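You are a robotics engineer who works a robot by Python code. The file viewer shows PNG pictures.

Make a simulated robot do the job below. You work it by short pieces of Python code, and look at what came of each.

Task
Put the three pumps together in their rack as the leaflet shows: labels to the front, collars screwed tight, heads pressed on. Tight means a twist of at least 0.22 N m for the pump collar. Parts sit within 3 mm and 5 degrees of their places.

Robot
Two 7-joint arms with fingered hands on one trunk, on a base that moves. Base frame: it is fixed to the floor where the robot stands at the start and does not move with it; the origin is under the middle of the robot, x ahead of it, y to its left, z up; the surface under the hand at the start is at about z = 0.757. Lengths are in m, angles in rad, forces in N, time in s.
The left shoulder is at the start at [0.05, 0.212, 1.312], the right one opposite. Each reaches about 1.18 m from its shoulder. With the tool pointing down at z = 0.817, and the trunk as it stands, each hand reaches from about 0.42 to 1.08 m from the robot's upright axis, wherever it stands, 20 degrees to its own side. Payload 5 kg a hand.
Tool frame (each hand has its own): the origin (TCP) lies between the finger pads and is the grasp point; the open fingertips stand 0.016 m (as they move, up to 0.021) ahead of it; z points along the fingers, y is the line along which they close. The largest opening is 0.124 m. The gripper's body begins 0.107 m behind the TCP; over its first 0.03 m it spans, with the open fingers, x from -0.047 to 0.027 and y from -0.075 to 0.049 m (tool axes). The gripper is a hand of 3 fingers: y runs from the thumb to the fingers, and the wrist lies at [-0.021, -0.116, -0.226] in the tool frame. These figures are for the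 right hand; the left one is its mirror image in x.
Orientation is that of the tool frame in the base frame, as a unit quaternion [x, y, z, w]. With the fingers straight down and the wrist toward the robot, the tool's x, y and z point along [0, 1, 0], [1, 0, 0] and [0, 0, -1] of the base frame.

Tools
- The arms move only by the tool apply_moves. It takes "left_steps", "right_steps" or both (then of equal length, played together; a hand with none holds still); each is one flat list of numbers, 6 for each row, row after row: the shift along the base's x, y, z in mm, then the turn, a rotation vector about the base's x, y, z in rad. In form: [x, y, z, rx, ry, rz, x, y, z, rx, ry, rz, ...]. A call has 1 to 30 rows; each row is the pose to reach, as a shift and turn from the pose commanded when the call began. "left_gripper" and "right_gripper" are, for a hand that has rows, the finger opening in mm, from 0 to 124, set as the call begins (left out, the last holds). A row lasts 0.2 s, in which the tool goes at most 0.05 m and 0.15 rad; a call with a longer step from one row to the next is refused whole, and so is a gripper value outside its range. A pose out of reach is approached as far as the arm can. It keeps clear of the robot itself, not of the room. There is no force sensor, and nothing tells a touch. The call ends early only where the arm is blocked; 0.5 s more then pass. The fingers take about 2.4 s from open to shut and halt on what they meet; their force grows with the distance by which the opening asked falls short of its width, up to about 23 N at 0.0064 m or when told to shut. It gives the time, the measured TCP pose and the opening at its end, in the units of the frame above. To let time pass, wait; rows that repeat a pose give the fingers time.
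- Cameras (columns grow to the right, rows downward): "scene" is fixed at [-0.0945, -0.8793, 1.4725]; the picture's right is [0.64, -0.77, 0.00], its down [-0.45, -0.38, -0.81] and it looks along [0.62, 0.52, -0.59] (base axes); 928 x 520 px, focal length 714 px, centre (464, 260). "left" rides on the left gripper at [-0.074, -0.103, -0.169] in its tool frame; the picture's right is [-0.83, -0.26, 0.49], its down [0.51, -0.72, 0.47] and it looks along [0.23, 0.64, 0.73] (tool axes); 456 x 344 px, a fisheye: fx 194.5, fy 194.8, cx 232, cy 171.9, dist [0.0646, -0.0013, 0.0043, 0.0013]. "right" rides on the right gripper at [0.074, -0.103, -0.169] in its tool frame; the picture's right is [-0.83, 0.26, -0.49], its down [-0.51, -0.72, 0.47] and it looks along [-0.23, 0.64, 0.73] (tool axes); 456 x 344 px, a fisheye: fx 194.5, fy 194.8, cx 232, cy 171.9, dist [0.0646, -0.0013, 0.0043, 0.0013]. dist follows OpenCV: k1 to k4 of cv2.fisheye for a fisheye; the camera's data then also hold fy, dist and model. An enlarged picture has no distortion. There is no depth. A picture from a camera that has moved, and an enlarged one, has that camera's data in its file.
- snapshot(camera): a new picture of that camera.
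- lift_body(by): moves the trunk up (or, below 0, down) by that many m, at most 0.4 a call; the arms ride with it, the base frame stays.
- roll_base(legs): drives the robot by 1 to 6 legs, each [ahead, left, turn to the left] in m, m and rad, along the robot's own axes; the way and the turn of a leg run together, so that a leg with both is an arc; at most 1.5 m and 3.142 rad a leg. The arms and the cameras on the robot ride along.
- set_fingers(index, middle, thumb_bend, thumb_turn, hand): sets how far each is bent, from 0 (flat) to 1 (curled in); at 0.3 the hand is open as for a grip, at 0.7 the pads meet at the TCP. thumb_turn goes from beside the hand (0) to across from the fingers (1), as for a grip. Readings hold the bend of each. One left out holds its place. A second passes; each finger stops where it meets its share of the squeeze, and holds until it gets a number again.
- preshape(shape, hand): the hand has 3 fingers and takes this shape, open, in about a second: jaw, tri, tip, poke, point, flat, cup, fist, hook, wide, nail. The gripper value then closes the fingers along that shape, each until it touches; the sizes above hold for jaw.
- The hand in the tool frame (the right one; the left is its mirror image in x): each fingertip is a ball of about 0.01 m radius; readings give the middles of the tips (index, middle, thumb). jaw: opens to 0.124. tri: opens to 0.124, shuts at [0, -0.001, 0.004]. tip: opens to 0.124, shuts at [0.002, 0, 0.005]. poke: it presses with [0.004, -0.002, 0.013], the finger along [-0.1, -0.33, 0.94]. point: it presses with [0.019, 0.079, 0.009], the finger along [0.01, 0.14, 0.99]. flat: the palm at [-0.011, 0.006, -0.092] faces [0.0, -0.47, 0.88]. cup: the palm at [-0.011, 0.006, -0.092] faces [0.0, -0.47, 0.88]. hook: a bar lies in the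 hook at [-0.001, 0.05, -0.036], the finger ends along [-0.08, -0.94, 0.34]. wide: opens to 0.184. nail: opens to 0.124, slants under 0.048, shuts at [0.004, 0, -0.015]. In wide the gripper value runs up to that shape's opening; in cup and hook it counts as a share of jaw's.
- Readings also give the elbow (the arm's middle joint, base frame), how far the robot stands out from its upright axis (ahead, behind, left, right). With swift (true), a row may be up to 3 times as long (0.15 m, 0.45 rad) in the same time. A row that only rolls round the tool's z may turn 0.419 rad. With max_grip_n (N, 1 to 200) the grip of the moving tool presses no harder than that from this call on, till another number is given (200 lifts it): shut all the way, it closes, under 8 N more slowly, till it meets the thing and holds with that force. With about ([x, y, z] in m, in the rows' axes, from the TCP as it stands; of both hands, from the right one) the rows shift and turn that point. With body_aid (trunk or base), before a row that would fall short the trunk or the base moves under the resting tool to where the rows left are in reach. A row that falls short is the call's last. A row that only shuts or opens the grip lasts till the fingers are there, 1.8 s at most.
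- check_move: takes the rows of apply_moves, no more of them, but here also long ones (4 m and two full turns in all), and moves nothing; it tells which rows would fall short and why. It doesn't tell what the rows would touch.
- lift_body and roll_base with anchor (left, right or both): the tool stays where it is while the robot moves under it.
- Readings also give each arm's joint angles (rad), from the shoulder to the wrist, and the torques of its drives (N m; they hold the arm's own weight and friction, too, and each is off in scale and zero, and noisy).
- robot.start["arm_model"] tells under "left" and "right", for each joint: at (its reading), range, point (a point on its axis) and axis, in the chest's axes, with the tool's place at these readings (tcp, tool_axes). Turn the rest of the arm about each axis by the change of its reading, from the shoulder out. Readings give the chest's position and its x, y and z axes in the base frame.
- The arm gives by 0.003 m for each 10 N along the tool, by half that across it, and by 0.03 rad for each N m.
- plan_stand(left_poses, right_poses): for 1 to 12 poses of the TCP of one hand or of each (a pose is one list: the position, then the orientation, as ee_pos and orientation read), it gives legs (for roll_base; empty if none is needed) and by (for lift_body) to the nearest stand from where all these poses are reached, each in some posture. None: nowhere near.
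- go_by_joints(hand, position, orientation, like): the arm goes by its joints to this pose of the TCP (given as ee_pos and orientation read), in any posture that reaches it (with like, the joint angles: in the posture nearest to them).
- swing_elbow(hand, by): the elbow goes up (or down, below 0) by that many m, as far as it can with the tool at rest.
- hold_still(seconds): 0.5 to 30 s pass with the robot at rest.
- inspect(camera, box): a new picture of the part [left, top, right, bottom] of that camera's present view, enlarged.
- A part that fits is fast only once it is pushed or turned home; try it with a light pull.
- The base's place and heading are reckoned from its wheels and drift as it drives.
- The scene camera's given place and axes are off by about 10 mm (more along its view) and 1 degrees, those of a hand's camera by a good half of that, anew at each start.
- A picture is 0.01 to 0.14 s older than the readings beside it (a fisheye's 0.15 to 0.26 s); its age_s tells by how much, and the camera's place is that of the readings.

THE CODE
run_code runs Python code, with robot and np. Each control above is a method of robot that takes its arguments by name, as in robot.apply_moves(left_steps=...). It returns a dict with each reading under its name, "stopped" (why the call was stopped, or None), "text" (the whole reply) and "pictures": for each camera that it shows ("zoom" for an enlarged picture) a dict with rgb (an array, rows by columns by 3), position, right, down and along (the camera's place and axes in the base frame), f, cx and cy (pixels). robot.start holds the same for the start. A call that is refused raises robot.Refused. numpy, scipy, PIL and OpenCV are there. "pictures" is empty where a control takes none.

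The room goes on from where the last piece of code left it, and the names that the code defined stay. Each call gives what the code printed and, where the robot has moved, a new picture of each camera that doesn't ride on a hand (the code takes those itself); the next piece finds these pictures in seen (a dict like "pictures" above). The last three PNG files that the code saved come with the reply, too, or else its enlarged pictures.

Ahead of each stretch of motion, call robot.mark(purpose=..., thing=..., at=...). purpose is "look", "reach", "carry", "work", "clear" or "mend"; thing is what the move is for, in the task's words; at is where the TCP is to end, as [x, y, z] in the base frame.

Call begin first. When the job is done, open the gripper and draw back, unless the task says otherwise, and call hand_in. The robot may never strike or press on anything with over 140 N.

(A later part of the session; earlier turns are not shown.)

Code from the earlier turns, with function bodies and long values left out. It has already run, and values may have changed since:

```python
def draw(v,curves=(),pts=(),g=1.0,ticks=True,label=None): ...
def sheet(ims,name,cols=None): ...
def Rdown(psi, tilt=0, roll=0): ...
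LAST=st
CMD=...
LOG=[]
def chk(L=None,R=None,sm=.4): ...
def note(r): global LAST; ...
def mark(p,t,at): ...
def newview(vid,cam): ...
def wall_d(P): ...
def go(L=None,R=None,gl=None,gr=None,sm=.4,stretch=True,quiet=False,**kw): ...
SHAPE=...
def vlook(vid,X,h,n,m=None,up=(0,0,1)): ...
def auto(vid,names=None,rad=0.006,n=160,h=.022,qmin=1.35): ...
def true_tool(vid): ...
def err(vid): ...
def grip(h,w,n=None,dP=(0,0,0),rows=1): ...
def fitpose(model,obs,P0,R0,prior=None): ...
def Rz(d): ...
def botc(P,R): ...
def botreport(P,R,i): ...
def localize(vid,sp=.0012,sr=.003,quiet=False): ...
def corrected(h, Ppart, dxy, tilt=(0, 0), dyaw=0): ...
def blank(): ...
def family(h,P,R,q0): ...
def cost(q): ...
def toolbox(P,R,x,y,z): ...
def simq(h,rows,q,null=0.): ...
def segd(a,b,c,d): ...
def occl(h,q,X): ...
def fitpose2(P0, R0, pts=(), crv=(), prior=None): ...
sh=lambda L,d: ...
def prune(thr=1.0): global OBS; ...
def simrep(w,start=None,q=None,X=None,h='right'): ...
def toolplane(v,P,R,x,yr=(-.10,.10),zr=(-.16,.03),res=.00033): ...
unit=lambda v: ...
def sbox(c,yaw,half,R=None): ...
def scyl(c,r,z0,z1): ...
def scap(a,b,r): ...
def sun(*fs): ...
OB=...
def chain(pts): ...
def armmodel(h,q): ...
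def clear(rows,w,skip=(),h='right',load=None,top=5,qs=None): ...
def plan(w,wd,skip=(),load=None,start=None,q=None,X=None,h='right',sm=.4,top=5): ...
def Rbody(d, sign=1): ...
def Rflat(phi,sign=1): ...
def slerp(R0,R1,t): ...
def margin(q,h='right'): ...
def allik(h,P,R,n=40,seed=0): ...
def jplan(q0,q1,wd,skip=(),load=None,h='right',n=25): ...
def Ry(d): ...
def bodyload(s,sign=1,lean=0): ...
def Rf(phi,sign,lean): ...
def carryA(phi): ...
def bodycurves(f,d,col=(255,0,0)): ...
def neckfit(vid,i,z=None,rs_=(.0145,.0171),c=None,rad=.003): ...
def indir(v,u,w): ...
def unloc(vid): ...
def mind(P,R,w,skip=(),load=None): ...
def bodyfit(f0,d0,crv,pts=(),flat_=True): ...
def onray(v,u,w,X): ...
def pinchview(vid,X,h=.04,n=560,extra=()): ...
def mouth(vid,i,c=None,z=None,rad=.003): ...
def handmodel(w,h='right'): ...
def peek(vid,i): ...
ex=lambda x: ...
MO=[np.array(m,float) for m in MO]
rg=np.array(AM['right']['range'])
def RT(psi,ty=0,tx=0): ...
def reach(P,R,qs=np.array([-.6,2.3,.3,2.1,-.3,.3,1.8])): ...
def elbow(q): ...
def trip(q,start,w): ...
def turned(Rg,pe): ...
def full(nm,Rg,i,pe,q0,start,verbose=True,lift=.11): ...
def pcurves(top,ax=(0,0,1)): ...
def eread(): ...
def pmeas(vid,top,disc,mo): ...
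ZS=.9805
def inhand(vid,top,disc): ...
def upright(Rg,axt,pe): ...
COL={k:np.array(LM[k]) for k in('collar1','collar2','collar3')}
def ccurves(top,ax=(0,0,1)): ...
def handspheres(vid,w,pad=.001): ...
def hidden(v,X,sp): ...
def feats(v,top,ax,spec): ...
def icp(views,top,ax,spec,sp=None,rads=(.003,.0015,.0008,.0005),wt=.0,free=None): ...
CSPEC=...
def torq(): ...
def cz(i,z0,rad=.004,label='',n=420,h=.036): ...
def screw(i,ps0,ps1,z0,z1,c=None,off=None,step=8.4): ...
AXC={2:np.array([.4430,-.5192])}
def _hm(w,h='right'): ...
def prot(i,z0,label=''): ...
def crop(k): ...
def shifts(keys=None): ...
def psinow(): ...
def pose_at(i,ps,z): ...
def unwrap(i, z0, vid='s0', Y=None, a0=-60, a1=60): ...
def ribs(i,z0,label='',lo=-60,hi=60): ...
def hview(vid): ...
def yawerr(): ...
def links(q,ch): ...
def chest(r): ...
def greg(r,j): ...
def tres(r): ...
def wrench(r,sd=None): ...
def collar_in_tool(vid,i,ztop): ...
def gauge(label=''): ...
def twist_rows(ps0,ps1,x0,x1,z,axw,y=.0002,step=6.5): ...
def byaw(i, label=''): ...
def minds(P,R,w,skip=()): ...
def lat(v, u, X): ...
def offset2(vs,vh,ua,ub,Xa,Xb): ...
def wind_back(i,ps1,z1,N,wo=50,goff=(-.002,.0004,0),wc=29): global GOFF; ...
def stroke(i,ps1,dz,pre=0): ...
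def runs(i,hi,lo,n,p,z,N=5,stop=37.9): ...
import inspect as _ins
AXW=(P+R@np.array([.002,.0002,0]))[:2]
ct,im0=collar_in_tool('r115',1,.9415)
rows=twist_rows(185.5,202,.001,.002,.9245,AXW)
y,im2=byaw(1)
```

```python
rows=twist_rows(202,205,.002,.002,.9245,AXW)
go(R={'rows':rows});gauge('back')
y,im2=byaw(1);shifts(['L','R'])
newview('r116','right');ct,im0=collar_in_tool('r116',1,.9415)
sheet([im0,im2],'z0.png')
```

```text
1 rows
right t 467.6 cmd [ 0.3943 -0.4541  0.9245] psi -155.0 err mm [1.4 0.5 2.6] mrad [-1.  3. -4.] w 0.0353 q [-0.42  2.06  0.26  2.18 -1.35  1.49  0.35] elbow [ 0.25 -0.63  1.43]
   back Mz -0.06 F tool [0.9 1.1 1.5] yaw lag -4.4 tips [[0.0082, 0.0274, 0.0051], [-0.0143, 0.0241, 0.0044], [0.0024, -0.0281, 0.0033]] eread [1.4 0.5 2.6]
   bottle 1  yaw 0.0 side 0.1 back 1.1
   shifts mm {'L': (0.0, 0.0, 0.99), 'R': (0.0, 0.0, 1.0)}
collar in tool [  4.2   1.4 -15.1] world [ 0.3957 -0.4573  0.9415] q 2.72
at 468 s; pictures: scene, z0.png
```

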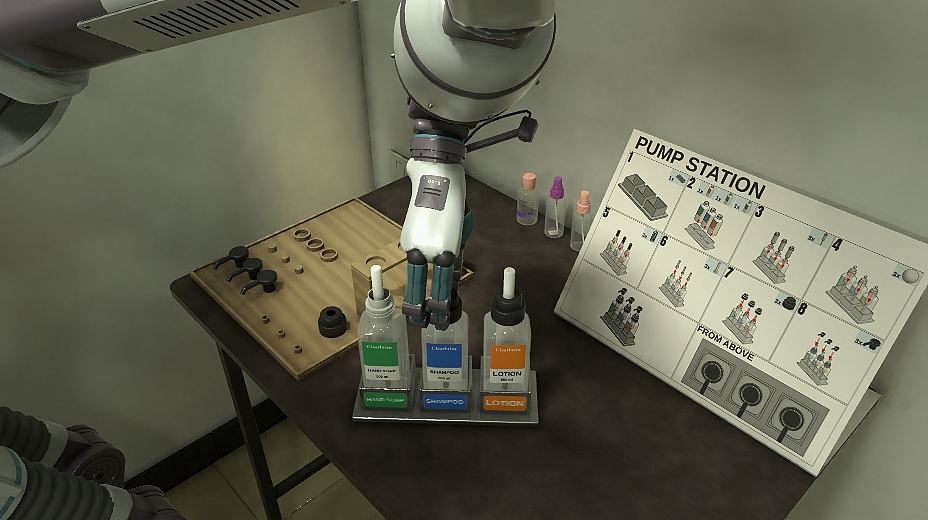

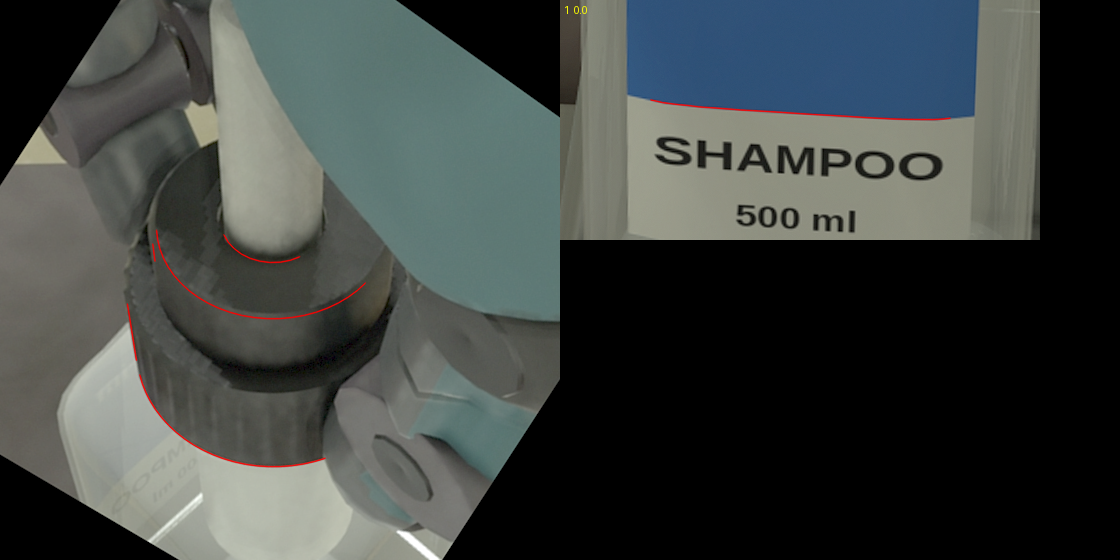

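```python
mark('clear','shampoo collar',CMD['right'][0]+[0,0,.085])
grip('right',52,None)
y,im2=byaw(1)
print(list(OB), COL, CSPEC)
```

```text
t 469.0 w 0.0507 tips [[0.008, 0.0359, 0.0046], [-0.0158, 0.0352, 0.0049], [0.001, -0.0363, 0.0043]]
   bottle 1  yaw 2.3 side 0.5 back 1.7
['table', 'wall', 'sidewall', 'tray', 'rim', 'stand', 'rack', 'water', 'violet', 'purple', 'peach', 'mint', 'leaflet', 'bottle0', 'bottle1', 'bottle2', 'collar3', 'head1', 'head2', 'head3', 'ring1', 'ring2', 'ring3', 'top0', 'top1', 'top2', 'stem2', 'stem1', 'stem0'] {'collar1': array([ 0.4032, -0.1268,  0.7963]), 'collar2': array([ 0.3959, -0.1815,  0.7963]), 'collar3': array([ 0.3886, -0.236 ,  0.7961])} [('arc', 0.007, 0, -110, 110, 24), ('arc', 0.007, 0, 115, 245, 10), ('arc', 0.0159, -0.0004, 115, 245, 20), ('side', 0.0164, -0.002, -0.006, 4), ('side', 0.021, -0.014, -0.029, 10), ('arc', 0.0209, -0.0306, -80, 80, 30)]
at 469 s; pictures: scene, 1456_zoom.png
```

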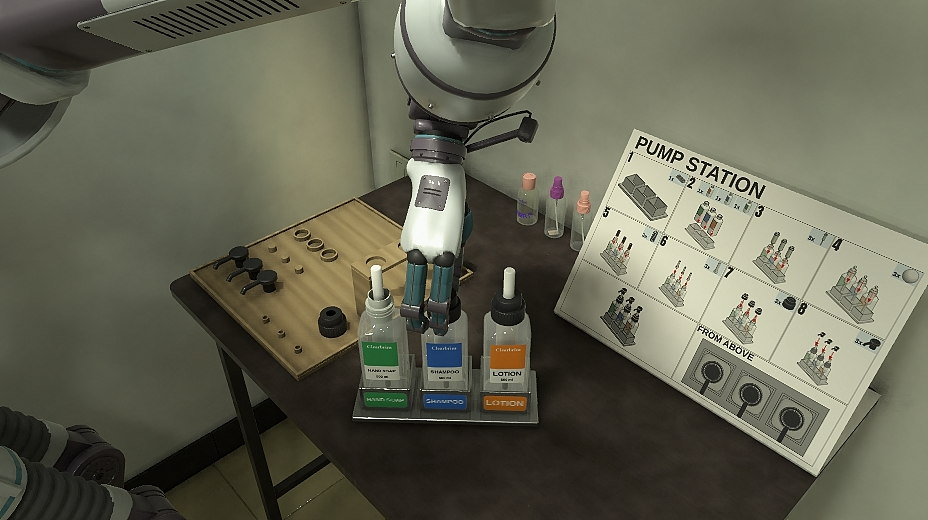

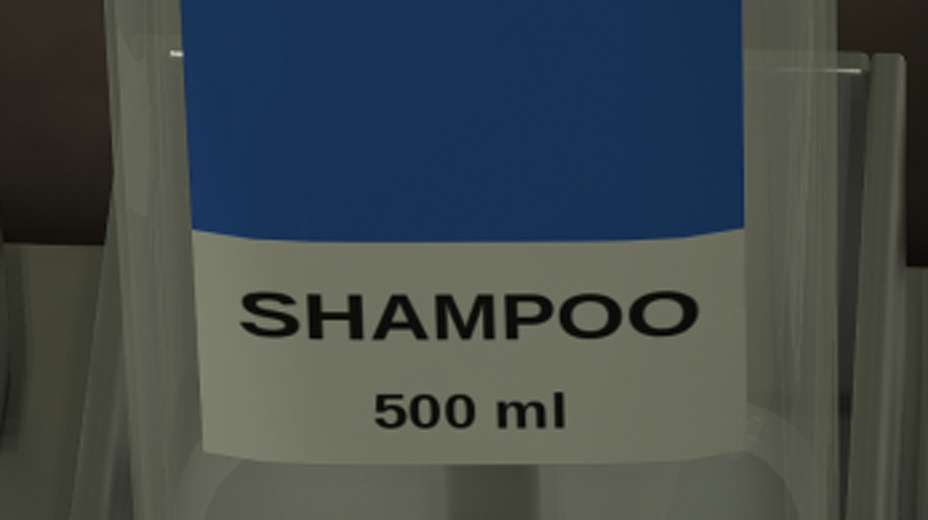

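```python
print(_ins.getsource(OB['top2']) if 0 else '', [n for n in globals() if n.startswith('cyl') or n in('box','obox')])
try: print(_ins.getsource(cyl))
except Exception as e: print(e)
CG=np.array([-.005,.0008,.0045]);ZG=.7785
for ps in (85,90,93,96,100,105):
    R=Rdown(ps);P=np.r_[COL['collar3'][:2],0]-R@np.r_[CG[:2],0];P[2]=ZG-0.0
    print(ps,minds(P,R,.05,('collar3','tray','table')))
print(LOG[-1][0])
# earlier pick of collar 2 for reference
for t,c,r in LOG:
    if 395<t<425: print(t,np.round(c['right'][0],4),round(np.degrees(np.arctan2(c['right'][1][1,1],c['right'][1][0,1])),1),r['right_gripper_width'],np.round(r['right_joint angles'],2))
```

```text
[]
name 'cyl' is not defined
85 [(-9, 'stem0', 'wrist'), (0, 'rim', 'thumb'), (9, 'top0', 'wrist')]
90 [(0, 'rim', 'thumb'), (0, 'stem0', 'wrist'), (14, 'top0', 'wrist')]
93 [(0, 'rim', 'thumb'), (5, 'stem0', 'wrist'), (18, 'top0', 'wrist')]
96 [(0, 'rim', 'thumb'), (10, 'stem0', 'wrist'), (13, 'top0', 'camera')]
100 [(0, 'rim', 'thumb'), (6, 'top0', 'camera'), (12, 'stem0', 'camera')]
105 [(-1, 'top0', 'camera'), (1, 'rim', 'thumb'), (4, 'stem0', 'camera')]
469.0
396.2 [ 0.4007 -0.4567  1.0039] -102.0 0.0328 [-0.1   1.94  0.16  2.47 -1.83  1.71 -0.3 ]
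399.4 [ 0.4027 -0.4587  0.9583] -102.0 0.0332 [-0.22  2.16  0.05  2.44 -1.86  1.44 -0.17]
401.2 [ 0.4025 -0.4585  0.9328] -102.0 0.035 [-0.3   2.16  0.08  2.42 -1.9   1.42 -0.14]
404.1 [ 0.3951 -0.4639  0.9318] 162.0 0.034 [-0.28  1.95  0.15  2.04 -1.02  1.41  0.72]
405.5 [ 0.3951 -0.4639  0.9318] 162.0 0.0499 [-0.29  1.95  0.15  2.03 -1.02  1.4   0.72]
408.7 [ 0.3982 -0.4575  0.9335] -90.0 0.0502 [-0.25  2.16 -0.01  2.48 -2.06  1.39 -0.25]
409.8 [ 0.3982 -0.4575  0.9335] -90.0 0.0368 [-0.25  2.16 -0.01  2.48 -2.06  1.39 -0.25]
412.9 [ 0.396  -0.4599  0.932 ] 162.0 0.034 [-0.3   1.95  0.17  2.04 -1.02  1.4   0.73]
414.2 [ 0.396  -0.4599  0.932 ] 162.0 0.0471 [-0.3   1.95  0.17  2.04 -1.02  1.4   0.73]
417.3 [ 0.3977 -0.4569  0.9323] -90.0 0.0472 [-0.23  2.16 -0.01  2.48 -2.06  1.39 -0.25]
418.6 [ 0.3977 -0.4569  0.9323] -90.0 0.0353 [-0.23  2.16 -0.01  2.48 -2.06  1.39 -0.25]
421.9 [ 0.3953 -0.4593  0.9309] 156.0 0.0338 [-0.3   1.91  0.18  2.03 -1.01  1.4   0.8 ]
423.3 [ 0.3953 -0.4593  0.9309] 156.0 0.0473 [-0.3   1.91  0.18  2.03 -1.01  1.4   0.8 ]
at 469 s; pictures: none, as the robot has not moved
```

```python
for t,c,r in LOG:
    if 378<t<397: print(t,np.round(c['right'][0],4),round(np.degrees(np.arctan2(c['right'][1][1,1],c['right'][1][0,1])),1),r['right_gripper_width'],np.round(r['right_joint angles'],2))
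for ps in (93,95,96,97,100):
    R=Rdown(ps);P=np.r_[COL['collar3'][:2],ZG]-R@CG
    print(ps,np.round(P,4),minds(P,R,.05,('collar3','tray','table')))
```

```text
378.8 [ 0.4423 -0.5191  0.9236] -80.0 0.0318 [-0.13  2.06 -0.14  2.35 -2.22  1.3  -0.55]
379.7 [ 0.4429 -0.519   0.9228] -84.0 0.031 [-0.16  2.06 -0.1   2.34 -2.17  1.33 -0.52]
380.8 [ 0.4419 -0.5194  0.9236] -69.5 0.0317 [-0.06  2.07 -0.25  2.38 -2.35  1.21 -0.65]
381.7 [ 0.4422 -0.52    0.923 ] -65.0 0.0333 [-0.02  2.09 -0.3   2.39 -2.4   1.15 -0.68]
383.0 [ 0.4422 -0.52    0.923 ] -65.0 0.0509 [-0.02  2.09 -0.3   2.39 -2.4   1.15 -0.68]
388.5 [ 0.4032 -0.1319  0.813 ] 171.0 0.0502 [-1.04  2.54  0.77  2.06 -1.04  0.99  1.18]
389.8 [ 0.4032 -0.1322  0.7822] 171.0 0.0502 [-1.09  2.56  0.76  2.03 -1.07  0.96  1.16]
391.2 [ 0.4032 -0.1322  0.7822] 171.0 0.0352 [-1.09  2.56  0.76  2.03 -1.07  0.96  1.16]
392.6 [ 0.4032 -0.1342  0.8222] 171.0 0.0352 [-1.03  2.52  0.78  2.08 -1.04  1.01  1.18]
396.2 [ 0.4007 -0.4567  1.0039] -102.0 0.0328 [-0.1   1.94  0.16  2.47 -1.83  1.71 -0.3 ]
93 [ 0.3836 -0.2371  0.783 ] [(3, 'rim', 'thumb'), (6, 'stem0', 'wrist'), (21, 'top0', 'camera')]
95 [ 0.3837 -0.2373  0.783 ] [(3, 'rim', 'thumb'), (10, 'stem0', 'wrist'), (17, 'top0', 'camera')]
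96 [ 0.3837 -0.2374  0.783 ] [(3, 'rim', 'thumb'), (12, 'stem0', 'wrist'), (15, 'top0', 'camera')]
97 [ 0.3837 -0.2374  0.783 ] [(3, 'rim', 'thumb'), (13, 'top0', 'camera'), (14, 'stem0', 'wrist')]
100 [ 0.3838 -0.2377  0.783 ] [(3, 'rim', 'thumb'), (8, 'top0', 'camera'), (12, 'stem0', 'camera')]
at 469 s; pictures: none, as the robot has not moved
```

```python
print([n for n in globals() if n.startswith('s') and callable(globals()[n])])
for ps in range(20,280,10):
    R=Rdown(ps);P=np.r_[COL['collar3'][:2],ZG]-R@CG
    q,e,er,m=reach(P,R,np.array([-1.0,2.5,.7,2.03,-1.07+np.radians(171-ps)*.3,.96,1.16]))
    print(ps,minds(P,R,.05,('collar3','tray','table')),'ik %.3f %.3f'%(e,er),np.round(q,2),'%.2f'%m.min())
```

```text
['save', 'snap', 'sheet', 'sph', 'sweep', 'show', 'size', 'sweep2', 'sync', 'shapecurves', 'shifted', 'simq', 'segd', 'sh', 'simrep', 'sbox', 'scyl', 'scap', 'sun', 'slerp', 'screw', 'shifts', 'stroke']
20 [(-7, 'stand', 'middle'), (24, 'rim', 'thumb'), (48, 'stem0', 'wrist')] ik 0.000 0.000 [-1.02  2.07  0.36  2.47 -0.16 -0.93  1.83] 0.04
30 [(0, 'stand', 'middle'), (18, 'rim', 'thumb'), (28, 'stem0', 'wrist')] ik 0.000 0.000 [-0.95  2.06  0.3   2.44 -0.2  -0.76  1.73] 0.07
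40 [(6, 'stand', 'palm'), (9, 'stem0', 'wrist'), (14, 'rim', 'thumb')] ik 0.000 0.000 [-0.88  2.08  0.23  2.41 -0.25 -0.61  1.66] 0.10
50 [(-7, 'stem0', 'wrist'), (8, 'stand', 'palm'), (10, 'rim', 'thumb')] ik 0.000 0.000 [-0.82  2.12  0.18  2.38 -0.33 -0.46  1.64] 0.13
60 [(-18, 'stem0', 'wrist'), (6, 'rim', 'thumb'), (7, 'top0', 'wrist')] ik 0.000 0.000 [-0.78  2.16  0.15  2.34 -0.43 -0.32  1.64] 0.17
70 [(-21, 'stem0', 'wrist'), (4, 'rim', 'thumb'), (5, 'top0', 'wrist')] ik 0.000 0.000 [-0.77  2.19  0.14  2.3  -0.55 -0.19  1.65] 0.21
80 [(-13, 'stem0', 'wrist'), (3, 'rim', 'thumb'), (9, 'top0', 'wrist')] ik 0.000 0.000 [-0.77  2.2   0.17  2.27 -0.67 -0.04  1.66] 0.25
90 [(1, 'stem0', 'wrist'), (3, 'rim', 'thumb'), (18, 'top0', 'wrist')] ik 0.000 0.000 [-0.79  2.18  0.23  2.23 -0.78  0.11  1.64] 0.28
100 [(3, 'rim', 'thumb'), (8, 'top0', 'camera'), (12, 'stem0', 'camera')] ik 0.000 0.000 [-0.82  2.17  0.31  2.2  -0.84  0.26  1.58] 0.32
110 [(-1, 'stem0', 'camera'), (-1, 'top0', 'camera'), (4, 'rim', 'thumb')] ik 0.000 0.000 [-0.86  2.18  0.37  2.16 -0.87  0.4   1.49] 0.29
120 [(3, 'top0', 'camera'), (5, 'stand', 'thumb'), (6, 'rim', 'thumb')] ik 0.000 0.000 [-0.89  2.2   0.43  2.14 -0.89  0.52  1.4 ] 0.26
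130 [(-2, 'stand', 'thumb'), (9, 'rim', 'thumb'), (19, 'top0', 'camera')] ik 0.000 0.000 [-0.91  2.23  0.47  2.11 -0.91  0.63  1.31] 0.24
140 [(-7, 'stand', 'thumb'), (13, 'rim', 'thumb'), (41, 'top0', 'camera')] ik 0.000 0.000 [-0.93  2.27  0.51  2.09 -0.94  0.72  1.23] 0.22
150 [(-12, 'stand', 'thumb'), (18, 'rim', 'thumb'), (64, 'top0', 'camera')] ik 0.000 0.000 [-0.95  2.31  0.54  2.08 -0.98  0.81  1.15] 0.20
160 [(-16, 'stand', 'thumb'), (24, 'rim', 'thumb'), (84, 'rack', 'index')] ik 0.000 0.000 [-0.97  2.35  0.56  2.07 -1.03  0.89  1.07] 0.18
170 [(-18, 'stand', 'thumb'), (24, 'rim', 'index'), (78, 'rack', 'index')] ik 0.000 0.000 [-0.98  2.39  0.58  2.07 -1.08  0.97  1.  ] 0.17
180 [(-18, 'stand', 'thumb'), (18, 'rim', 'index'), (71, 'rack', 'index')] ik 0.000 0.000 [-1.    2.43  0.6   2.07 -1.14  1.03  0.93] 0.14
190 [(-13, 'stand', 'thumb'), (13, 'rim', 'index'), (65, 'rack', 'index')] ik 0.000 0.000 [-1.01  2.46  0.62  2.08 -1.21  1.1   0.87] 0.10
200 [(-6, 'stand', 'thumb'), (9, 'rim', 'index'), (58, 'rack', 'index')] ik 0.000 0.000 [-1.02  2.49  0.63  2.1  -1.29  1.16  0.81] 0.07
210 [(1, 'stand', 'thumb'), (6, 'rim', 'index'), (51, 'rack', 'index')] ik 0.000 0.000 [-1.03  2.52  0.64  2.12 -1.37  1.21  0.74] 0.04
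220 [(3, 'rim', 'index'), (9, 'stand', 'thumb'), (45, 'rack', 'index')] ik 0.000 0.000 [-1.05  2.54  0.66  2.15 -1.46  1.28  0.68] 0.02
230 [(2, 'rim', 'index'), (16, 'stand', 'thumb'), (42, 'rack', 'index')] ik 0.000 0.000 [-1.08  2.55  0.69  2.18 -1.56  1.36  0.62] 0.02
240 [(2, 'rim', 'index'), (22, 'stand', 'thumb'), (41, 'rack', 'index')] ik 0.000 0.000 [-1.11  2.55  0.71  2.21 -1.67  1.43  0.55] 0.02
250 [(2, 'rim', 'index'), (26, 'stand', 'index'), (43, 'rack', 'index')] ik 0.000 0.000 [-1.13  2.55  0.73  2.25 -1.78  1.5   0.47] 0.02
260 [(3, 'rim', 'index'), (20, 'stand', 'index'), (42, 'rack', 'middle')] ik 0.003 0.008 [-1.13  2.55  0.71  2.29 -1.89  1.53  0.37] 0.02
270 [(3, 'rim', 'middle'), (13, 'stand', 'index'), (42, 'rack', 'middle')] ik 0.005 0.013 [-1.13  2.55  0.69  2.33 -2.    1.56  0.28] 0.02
at 469 s; pictures: none, as the robot has not moved
```

```python
OB['top1']=scyl(MO[1],.0212,.905,.9415) if 0 else OB['top1']
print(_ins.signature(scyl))
Xt=np.array([[MO[2][0]+.03,MO[2][1],z] for z in(.9,.91,.92,.93,.94,.95)]);print(OB['top2'](Xt)); 
Xt=np.array([[MO[1][0]+.03,MO[1][1],z] for z in(.9,.91,.92,.93,.94,.95)]);print(OB['top1'](Xt))
PSP=232;R=Rdown(PSP);PG=np.r_[COL['collar3'][:2],ZG]-R@CG;print(PG)
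P0_,R0_=CMD['right']
w=[(P0_+[0,0,.075],R0_,.15),(np.array([.39,-.40,1.01]),Rdown(212)),(np.array([.385,-.27,.97]),Rdown(228)),(PG+[0,0,.10],R),(PG+[0,0,.035],R,.15)]
q=plan(w,.05,skip=('collar3',),X=[COL['collar3']])
r=chk(R=w+[(PG,R)])
q2=plan([(PG,R)],.05,skip=('collar3','tray','table'),start=(PG+[0,0,.035],R),q=q)
```

```text
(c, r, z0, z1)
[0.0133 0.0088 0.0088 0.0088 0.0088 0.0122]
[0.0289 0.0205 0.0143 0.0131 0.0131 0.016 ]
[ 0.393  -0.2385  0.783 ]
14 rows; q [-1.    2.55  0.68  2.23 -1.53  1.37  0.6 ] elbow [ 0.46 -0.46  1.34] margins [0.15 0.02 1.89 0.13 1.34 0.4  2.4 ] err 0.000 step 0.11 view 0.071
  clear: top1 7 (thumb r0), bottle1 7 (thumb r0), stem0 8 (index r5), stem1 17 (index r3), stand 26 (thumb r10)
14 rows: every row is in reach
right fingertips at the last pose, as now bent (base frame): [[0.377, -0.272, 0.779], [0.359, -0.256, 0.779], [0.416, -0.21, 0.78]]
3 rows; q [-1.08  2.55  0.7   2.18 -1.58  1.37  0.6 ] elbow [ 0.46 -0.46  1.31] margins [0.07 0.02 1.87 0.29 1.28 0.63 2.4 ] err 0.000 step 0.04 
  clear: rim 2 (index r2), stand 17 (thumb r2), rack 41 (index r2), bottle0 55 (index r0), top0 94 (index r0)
at 469 s; pictures: scene
```

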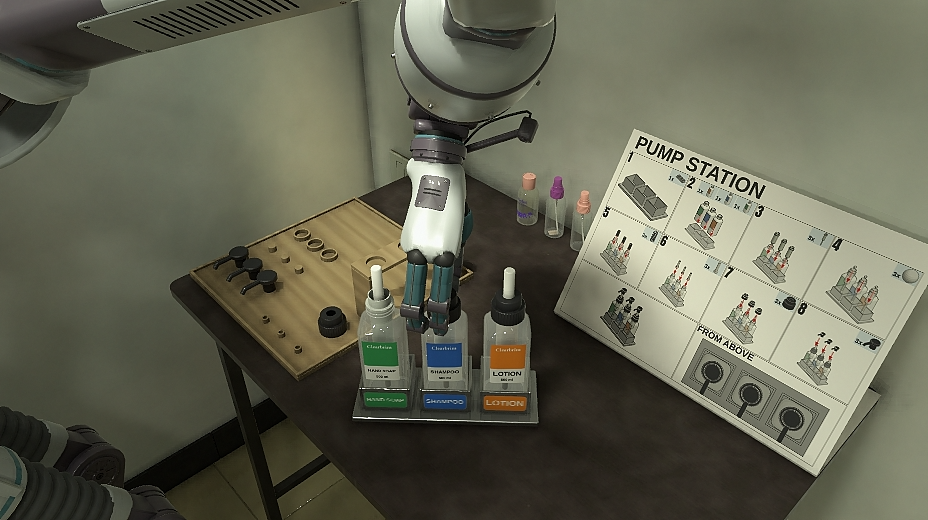

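```python
OB['top1']=scyl(MO[1],.0212,.908,.9415)
PSP=228;R=Rdown(PSP);PG=np.r_[COL['collar3'][:2],ZG]-R@CG
w=[(P0_+[0,0,.085],R0_,.15),(np.array([.395,-.40,1.02]),Rdown(212)),(np.array([.39,-.29,.99]),Rdown(224)),(PG+[0,0,.11],R),(PG+[0,0,.035],R,.15)]
q=plan(w,.05,skip=('collar3',),X=[COL['collar3']])
mark('reach','hand soap collar',PG)
go(R=w,gr=50)
newview('r117','right');ims=auto('r117');localize('r117');e,er=err('r117')
v=vlook('r117',COL['collar3']-[0,0,.01],.06,600)
vs=vlook('s0',COL['collar3']-[0,0,.0],.07,600)
sheet([draw(v,[feats(v,COL['collar3'],np.array([0,0,1.]),[s])[0] for s in CSPEC if s[0]=='arc'],g=.6),draw(vs,g=.6)],'z0.png')
sheet(ims,'z1.png')
```

```text
14 rows; q [-0.99  2.55  0.67  2.22 -1.48  1.34  0.62] elbow [ 0.46 -0.46  1.34] margins [0.17 0.02 1.9  0.14 1.38 0.38 2.38] err 0.000 step 0.11 view 0.071
  clear: top1 3 (thumb r0), bottle1 7 (thumb r0), stem1 17 (thumb r1), stem0 18 (middle r5), stand 23 (thumb r11)
14 rows
right t 472.4 cmd [ 0.3928 -0.2388  0.818 ] psi -132.0 err mm [ 0.4  2.1 -0.5] mrad [-4.  1.  3.] w 0.0499 q [-1.    2.53  0.69  2.22 -1.49  1.37  0.63] elbow [ 0.46 -0.47  1.34]
r117 VEX [ 1.4 -0.1  0.8  0.3  0.6 -0.7] {'holeM': 0.3, 'holeN': 0.5, 'collar3': 0.1}
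r117 camera says true-cmd mm [-0.7  2.8 -0.1] mrad [1.2 2.5 4.7]
at 472 s; pictures: scene, z0.png, z1.png
```

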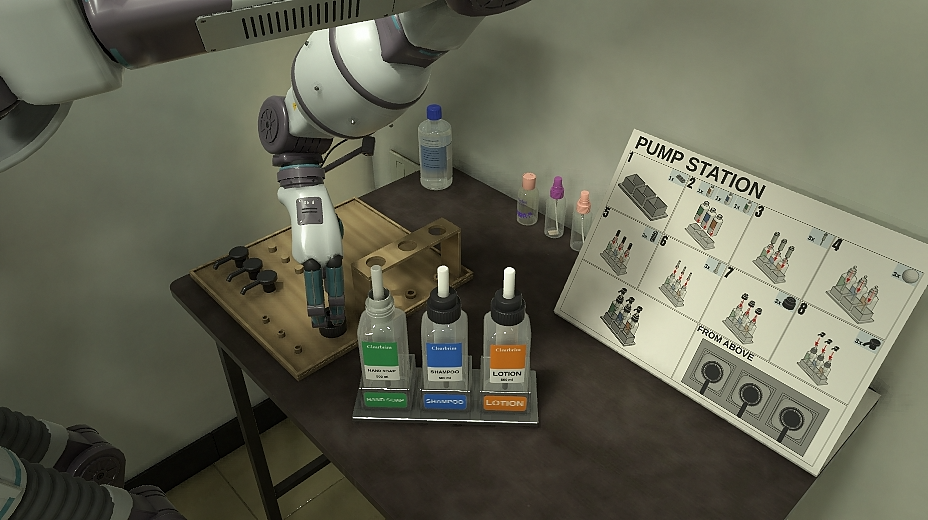

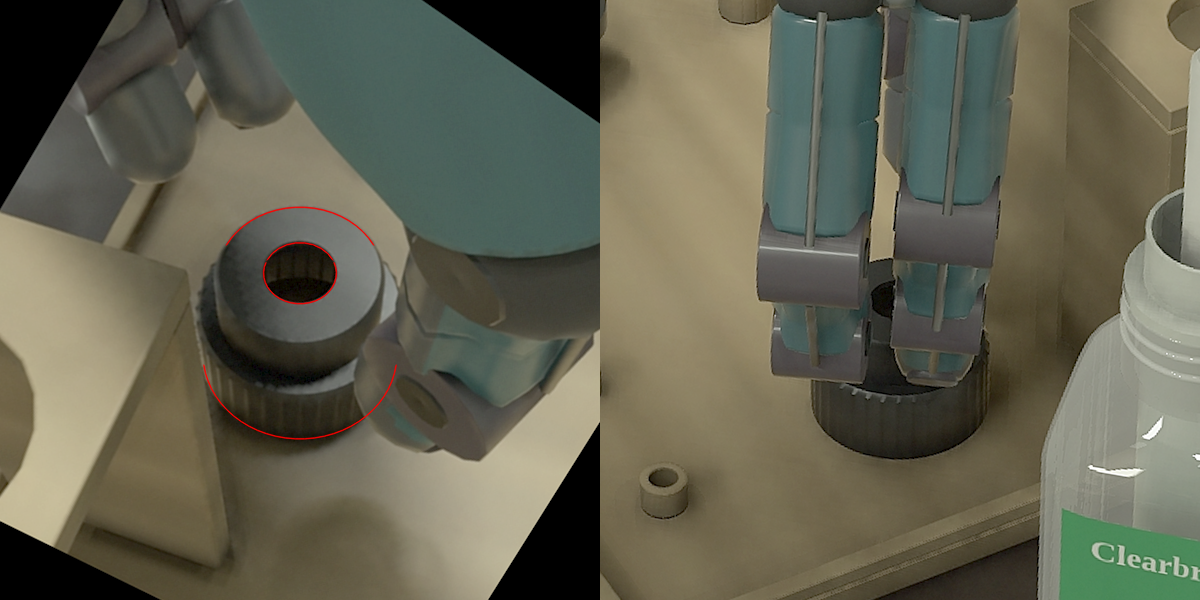

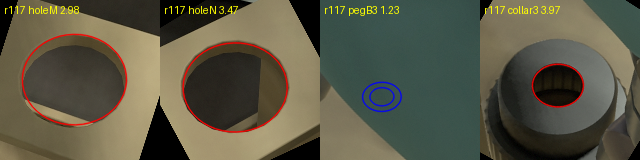

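```python
PG2=PG-np.array([-.0008,.0018,0])
go(R=[(PG2,R,.08)])
newview('r118','right');Pt,Rt=true_tool('r118')
ims=auto('r118');localize('r118');e,er=err('r118');Pt,Rt=true_tool('r118');print('collar in tool',np.round((COL['collar3']-Pt)@Rt*1000,1))
v=vlook('r118',COL['collar3']-[0,0,.01],.06,600)
vs=vlook('s0',COL['collar3']-[0,0,.01],.07,600)
sheet([draw(v,[feats(v,COL['collar3'],np.array([0,0,1.]),[s])[0] for s in CSPEC if s[0]=='arc'],g=.6),draw(vs,g=.6)],'z0.png')
```

```text
5 rows
right t 473.7 cmd [ 0.3936 -0.2406  0.783 ] psi -132.0 err mm [0.7 1.2 1.2] mrad [-3.  3.  3.] w 0.0499 q [-1.08  2.55  0.68  2.16 -1.54  1.34  0.62] elbow [ 0.47 -0.46  1.31]
r118 VEX [ 1.   2.  -1.5 -1.1  1.1 -1. ] {'holeM': 0.2, 'holeN': 0.2, 'collar3': 0.1}
r118 camera says true-cmd mm [-0.6  2.6  1.9] mrad [0.4 3.2 2.8]
collar in tool [ -4.7   1.5 -11.1]
at 474 s; pictures: scene, z0.png
```

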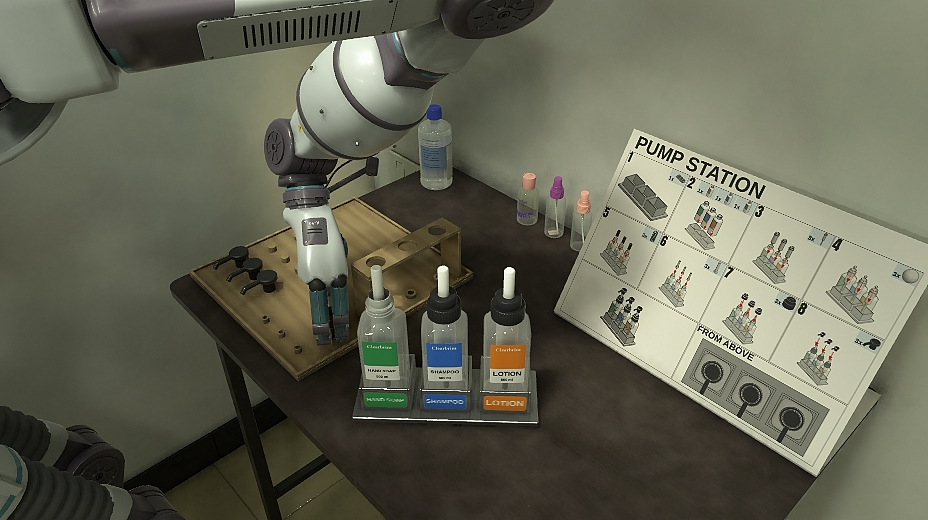

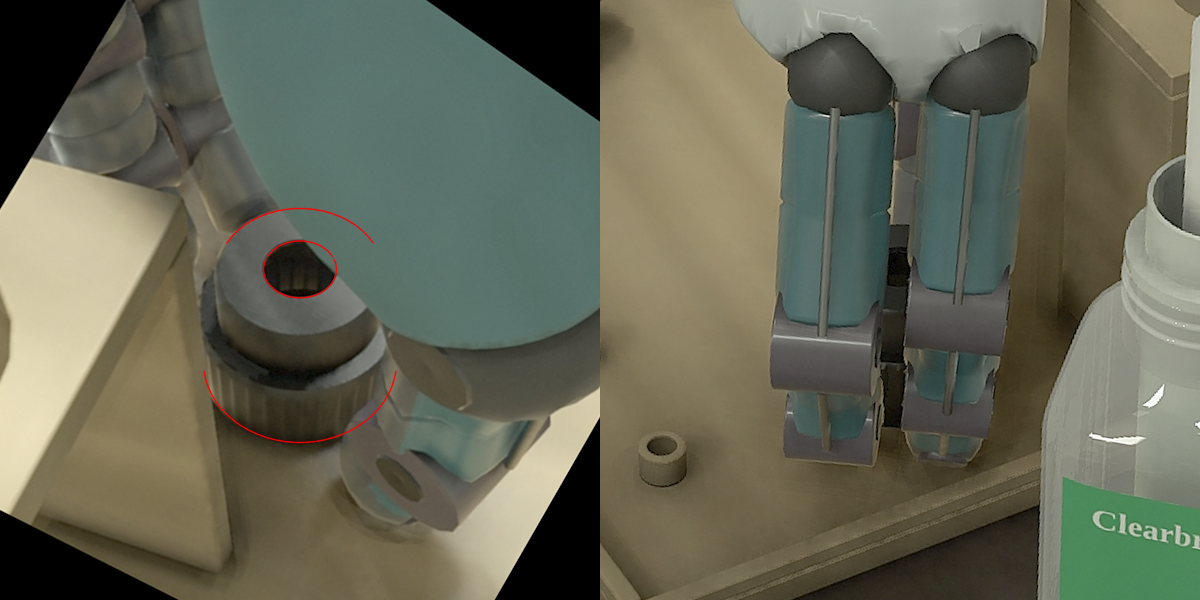

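```python
PG3=PG2-[0,0,.002]
go(R={'rows':[(PG3,R)]},quiet=True)
r=grip('right',28,10,rows=3)
assert .03<r['right_gripper_width']<.042
CT=np.array([-.005,.0008,-.0135])
PS0=235;R1=Rdown(PS0);zh=ZS+.007+.0307
PH=np.r_[MO[0][:2],zh]-R1@CT;print(PH)
load=np.array([[CT[0],CT[1],CT[2]+.02,.0225]])
w=[(PG3+[0,0,.04],R,.1),(np.array([.385,-.26,.93]),R),(np.array([.372,-.31,1.012]),Rdown(232)),(PH+[0,.01,.006],R1),(PH,R1,.1)]
q=plan(w,.035,skip=('collar3','tray','table'),load=load,X=[np.r_[MO[0][:2],ZS]])
mark('carry','hand soap collar',PH-[0,0,.071])
go(R=[(PG3+[0,0,.04],R,.1)])
newview('r119','right');Pt,Rt=true_tool('r119');Xc=Pt+Rt@CT
v=vlook('r119',Xc-[0,0,.012],.04,560);vs=vlook('s0',Xc-[0,0,.012],.04,560)
top,ax,ims=icp([v],Xc,[0,0,1],CSPEC,handspheres('r119',.035),wt=30)
print('in tool',np.round((top-Pt)@Rt*1000,1),np.round(ax@Rt,3))
sheet(ims+[draw(vs,g=.6)],'z0.png')
```

```text
t 475.7 w 0.0319 tips [[0.008, 0.0248, 0.005], [-0.016, 0.0271, 0.0045], [0.0, -0.0281, 0.0038]]
[ 0.3515 -0.3946  1.0047]
12 rows; q [-0.44  1.96  0.53  2.49 -1.53  1.8   0.21] elbow [ 0.22 -0.65  1.41] margins [0.07 0.02 1.85 0.02 1.32 0.21 2.38] err 0.003 step 0.11 view 0.077
  clear: stem0 -5 (load r11), rim 7 (index r0), stand 13 (thumb r0), top0 35 (load r11), rack 48 (index r0)
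4 rows
right t 477.0 cmd [ 0.3936 -0.2406  0.821 ] psi -132.0 err mm [0.4 2.5 1.4] mrad [-2.  1.  3.] w 0.0315 q [-1.    2.52  0.7   2.22 -1.49  1.38  0.62] elbow [ 0.46 -0.47  1.34]
top [ 0.3906 -0.2371  0.841 ] axis [-0.002 -0.008  1.   ] n [58] med 0.08
in tool [ -3.6  -0.9 -17.2] [ 0.004  0.009 -1.   ]
at 477 s; pictures: scene, z0.png
```

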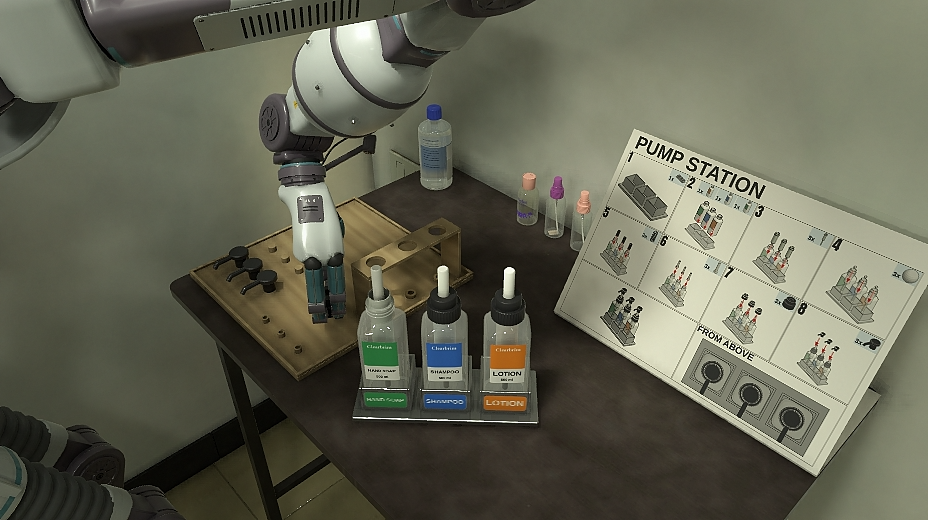

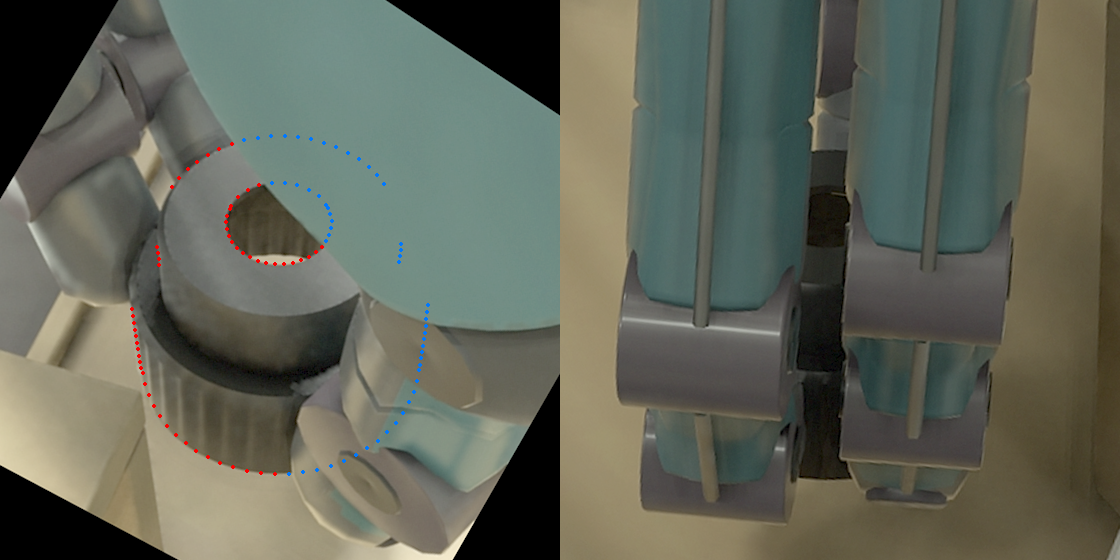

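```python
OB.pop('collar3',None);SHAPE.pop('collar3',None)
CT=np.array([-.0052,.0009,-.0138])
for PS0 in (170,180,190,225):
    R1=Rdown(PS0);PH=np.r_[MO[0][:2],zh]-R1@CT
    w=[(np.array([.388,-.255,.93]),Rdown(228+(PS0-228)*.3)),(np.array([.372,-.30,1.014]),Rdown(228+(PS0-228)*.7)),(PH+[0,.012,.007],R1),(PH,R1,.1)]
    load=np.array([[CT[0]+.017*np.cos(a),CT[1]+.017*np.sin(a),CT[2]+.0266,.004] for a in np.arange(0,6.28,.5)])
    print(PS0);q=plan(w,.035,skip=('tray','table'),load=load,X=[np.r_[MO[0][:2],ZS]])
```

```text
170
11 rows; q [-0.44  1.72  0.62  2.28 -1.1   1.72  0.96] elbow [ 0.14 -0.68  1.33] margins [0.16 0.06 1.81 0.19 1.39 0.29 2.03] err 0.000 step 0.13 view -0.009
  clear: stem0 10 (load r9), stand 15 (thumb r1), stem1 44 (thumb r10), top0 47 (load r10), rim 47 (index r0)
180
10 rows; q [-0.45  1.77  0.61  2.3  -1.14  1.74  0.84] elbow [ 0.16 -0.68  1.35] margins [0.16 0.06 1.82 0.17 1.39 0.27 2.15] err 0.000 step 0.13 view 0.015
  clear: stem0 10 (load r8), stand 16 (thumb r1), top0 47 (load r9), rim 48 (index r0), stem1 48 (thumb r9)
190
10 rows; q [-0.45  1.82  0.6   2.33 -1.19  1.76  0.73] elbow [ 0.18 -0.67  1.36] margins [0.16 0.06 1.82 0.15 1.38 0.25 2.25] err 0.000 step 0.12 view 0.037
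  clear: stem0 11 (load r8), stand 17 (thumb r1), top0 47 (load r9), rim 47 (index r0), stem1 53 (thumb r9)
225
10 rows; q [-0.44  1.93  0.55  2.46 -1.44  1.8   0.33] elbow [ 0.21 -0.65  1.4 ] margins [0.16 0.06 1.83 0.04 1.38 0.21 2.38] err 0.000 step 0.11 view 0.077
  clear: stem0 10 (load r8), stand 18 (thumb r1), top0 47 (load r9), rim 47 (index r0), bottle0 53 (index r1)
at 477 s; pictures: none, as the robot has not moved
```

```python
PS0=180;R1=Rdown(PS0);PH=np.r_[MO[0][:2],zh]-R1@CT
w=[(np.array([.386,-.255,.93]),Rdown(228+(PS0-228)*.25)),(np.array([.372,-.30,1.016]),Rdown(228+(PS0-228)*.7)),(PH+[0,.012,.009],R1),(PH+[0,0,.002],R1,.1)]
r=chk(R=w);assert 'every row' in r['text']
go(R=w)
q=np.array(LAST['right_joint angles'])
for qq in family('right',*CMD['right'],q)[::2]:
    if elbow(qq)[2]<1.3 or qq[1]<1.6: continue
    # follow the screwing strokes from this posture
    AXC[0]=np.array(MO[0][:2])+[.0005,-.001]
    rows=[(CMD['right'][0]-[0,0,z_],R1) for z_ in(.02,.04,.06,.074)]+screw(0,180,50,.933,.931)+screw(0,50,238,.931,.931)
    o=simq('right',rows,qq);Q=np.array([x[0] for x in o]);mar=np.minimum(Q-rg[:,0],rg[:,1]-Q).min(0)
    print(np.round(qq,2),np.round(elbow(qq),2),'view %.3f'%occl('right',qq,np.r_[MO[0][:2],ZS]),'mar',np.round(mar,2),'minJ2 %.2f'%Q[:,1].min(),'err %.3f'%max(x[1] for x in o),'step %.2f'%np.abs(np.diff(Q,axis=0)).max(), 'view50 %.3f'%occl('right',Q[19],np.r_[MO[0][:2],.95]))
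```

```text
10 rows: every row is in reach
right fingertips at the last pose, as now bent (base frame): [[0.323, -0.406, 1.003], [0.321, -0.382, 1.003], [0.376, -0.398, 1.004]]
10 rows
right t 479.5 cmd [ 0.3478 -0.3976  1.0064] psi 180.0 err mm [-1.6 -0.8  1.1] mrad [ 1. -4. -1.] w 0.0315 q [-0.42  1.77  0.59  2.3  -1.14  1.74  0.84] elbow [ 0.16 -0.68  1.35]
[-0.12  2.55 -0.14  2.3  -0.72  1.05  0.34] [ 0.28 -0.49  1.62] view 0.078 mar [0.77 0.02 1.72 0.03 1.3  0.92 1.94] minJ2 2.14 err 0.000 step 0.11 view50 0.024
[-0.11  2.47 -0.11  2.3  -0.78  1.1   0.4 ] [ 0.26 -0.51  1.6 ] view 0.078 mar [0.77 0.02 1.71 0.03 1.3  0.92 1.84] minJ2 2.13 err 0.000 step 0.11 view50 0.024
[-0.1   2.38 -0.06  2.3  -0.85  1.17  0.48] [ 0.25 -0.54  1.58] view 0.078 mar [0.77 0.02 1.7  0.03 1.3  0.87 1.72] minJ2 2.12 err 0.000 step 0.11 view50 0.024
[-0.09  2.29 -0.02  2.3  -0.91  1.25  0.55] [ 0.23 -0.57  1.55] view 0.078 mar [0.76 0.11 1.69 0.03 1.28 0.79 1.59] minJ2 2.08 err 0.000 step 0.10 view50 0.024
[-0.09  2.19  0.04  2.3  -0.96  1.33  0.61] [ 0.22 -0.6   1.52] view 0.078 mar [0.74 0.22 1.69 0.03 1.25 0.7  1.48] minJ2 1.98 err 0.000 step 0.11 view50 0.024
[-0.1   2.1   0.1   2.3  -1.01  1.42  0.67] [ 0.2  -0.62  1.49] view 0.078 mar [0.71 0.33 1.68 0.03 1.22 0.59 1.37] minJ2 1.83 err 0.000 step 0.14 view50 0.024
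[-0.13  2.01  0.17  2.3  -1.05  1.5   0.72] [ 0.19 -0.64  1.45] view 0.078 mar [0.69 0.37 1.67 0.03 1.21 0.54 1.29] minJ2 1.66 err 0.000 step 0.31 view50 0.024
[-0.18  1.93  0.26  2.3  -1.08  1.58  0.76] [ 0.18 -0.66  1.42] view 0.078 mar [0.69 0.37 1.83 0.03 1.19 0.45 0.45] minJ2 0.84 err 0.000 step 0.20 view50 -0.044
[-0.24  1.86  0.36  2.3  -1.11  1.65  0.8 ] [ 0.17 -0.67  1.39] view 0.052 mar [0.68 0.4  1.82 0.03 1.19 0.41 0.45] minJ2 0.86 err 0.000 step 0.14 view50 -0.045
[-0.33  1.81  0.47  2.3  -1.13  1.7   0.82] [ 0.16 -0.67  1.37] view 0.031 mar [0.62 0.48 1.79 0.03 1.18 0.36 0.44] minJ2 0.91 err 0.000 step 0.14 view50 -0.046
[-0.37  1.79  0.53  2.3  -1.13  1.72  0.83] [ 0.16 -0.68  1.36] view 0.024 mar [0.59 0.51 1.78 0.03 1.17 0.33 0.44] minJ2 0.94 err 0.000 step 0.14 view50 -0.047
[-0.58  1.74  0.76  2.3  -1.15  1.78  0.86] [ 0.16 -0.68  1.33] view 0.002 mar [0.43 0.63 1.69 0.03 1.14 0.24 0.43] minJ2 1.03 err 0.000 step 0.16 view50 -0.046
[-0.68  1.72  0.88  2.3  -1.16  1.8   0.87] [ 0.15 -0.68  1.32] view -0.004 mar [0.33 0.67 1.63 0.03 1.12 0.19 0.43] minJ2 1.07 err 0.000 step 0.17 view50 -0.045
[-0.79  1.71  0.99  2.3  -1.16  1.82  0.88] [ 0.15 -0.68  1.31] view -0.009 mar [0.22 0.7  1.56 0.03 1.11 0.14 0.43] minJ2 1.11 err 0.000 step 0.18 view50 -0.044
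[-0.9   1.7   1.11  2.3  -1.17  1.84  0.89] [ 0.15 -0.68  1.3 ] view -0.013 mar [0.1  0.72 1.48 0.03 1.09 0.1  0.43] minJ2 1.14 err 0.000 step 0.18 view50 -0.042
at 480 s; pictures: scene
```

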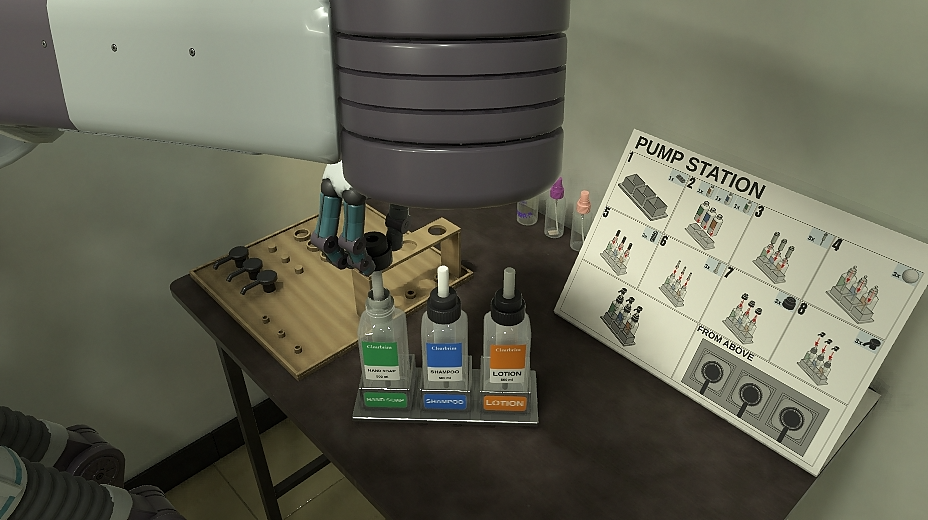

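```python
r=robot.swing_elbow(hand='right',by=.19);note(r);print(r['stopped'],np.round(r['right_joint angles'],2),r['right_elbow'] if 'right_elbow' in r else '',np.round(eread()*1000,1))
newview('r120','right');ims=auto('r120');localize('r120');err('r120')
Pt,Rt=true_tool('r120');Xc=Pt+Rt@CT
v=vlook('r120',Xc-[0,0,.025],.05,640);vs=vlook('s0',Xc-[0,0,.025],.05,640)
top,ax,im1=icp([v,vs],Xc,[0,0,1],CSPEC,handspheres('r120',.033),wt=10)
print('in tool',np.round((top-Pt)@Rt*1000,1),np.round(ax@Rt,3))
SSPEC=[('arc',.0051,0,0,359,24),('side',.0065,-.003,-.03,12)]
S0=np.r_[MO[0][:2],ZS]
v2=vlook('r120',S0-[0,0,.02],.04,560);vs2=vlook('s0',S0-[0,0,.02],.04,560)
sheet(im1,'z0.png')
sheet([draw(x,[feats(x,S0,np.array([0,0,1.]),[s])[0] for s in SSPEC[:1]]+list(np.split(feats(x,S0,np.array([0,0,1.]),SSPEC[1:])[0],2)),g=.6) for x in(v2,vs2)],'z1.png')
```

```text
None [-0.08  2.23  0.    2.3  -0.94  1.3   0.58] [0.221, -0.5885, 1.5373] [-2.9 -2.   0.8]
r120 VEX [-0.1 -0.2  0.1  0.6 -0.3  0.1] {'pegB3': 0.0}
r120 camera says true-cmd mm [-1.3 -0.6  1.8] mrad [ 1.  -1.7  1. ]
top [ 0.3452 -0.393   1.0224] axis [-0.002  0.026  1.   ] n [55, 79] med 0.11
in tool [ -5.2   1.3 -14.3] [-0.027  0.001 -1.   ]
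at 482 s; pictures: scene, z0.png, z1.png
```

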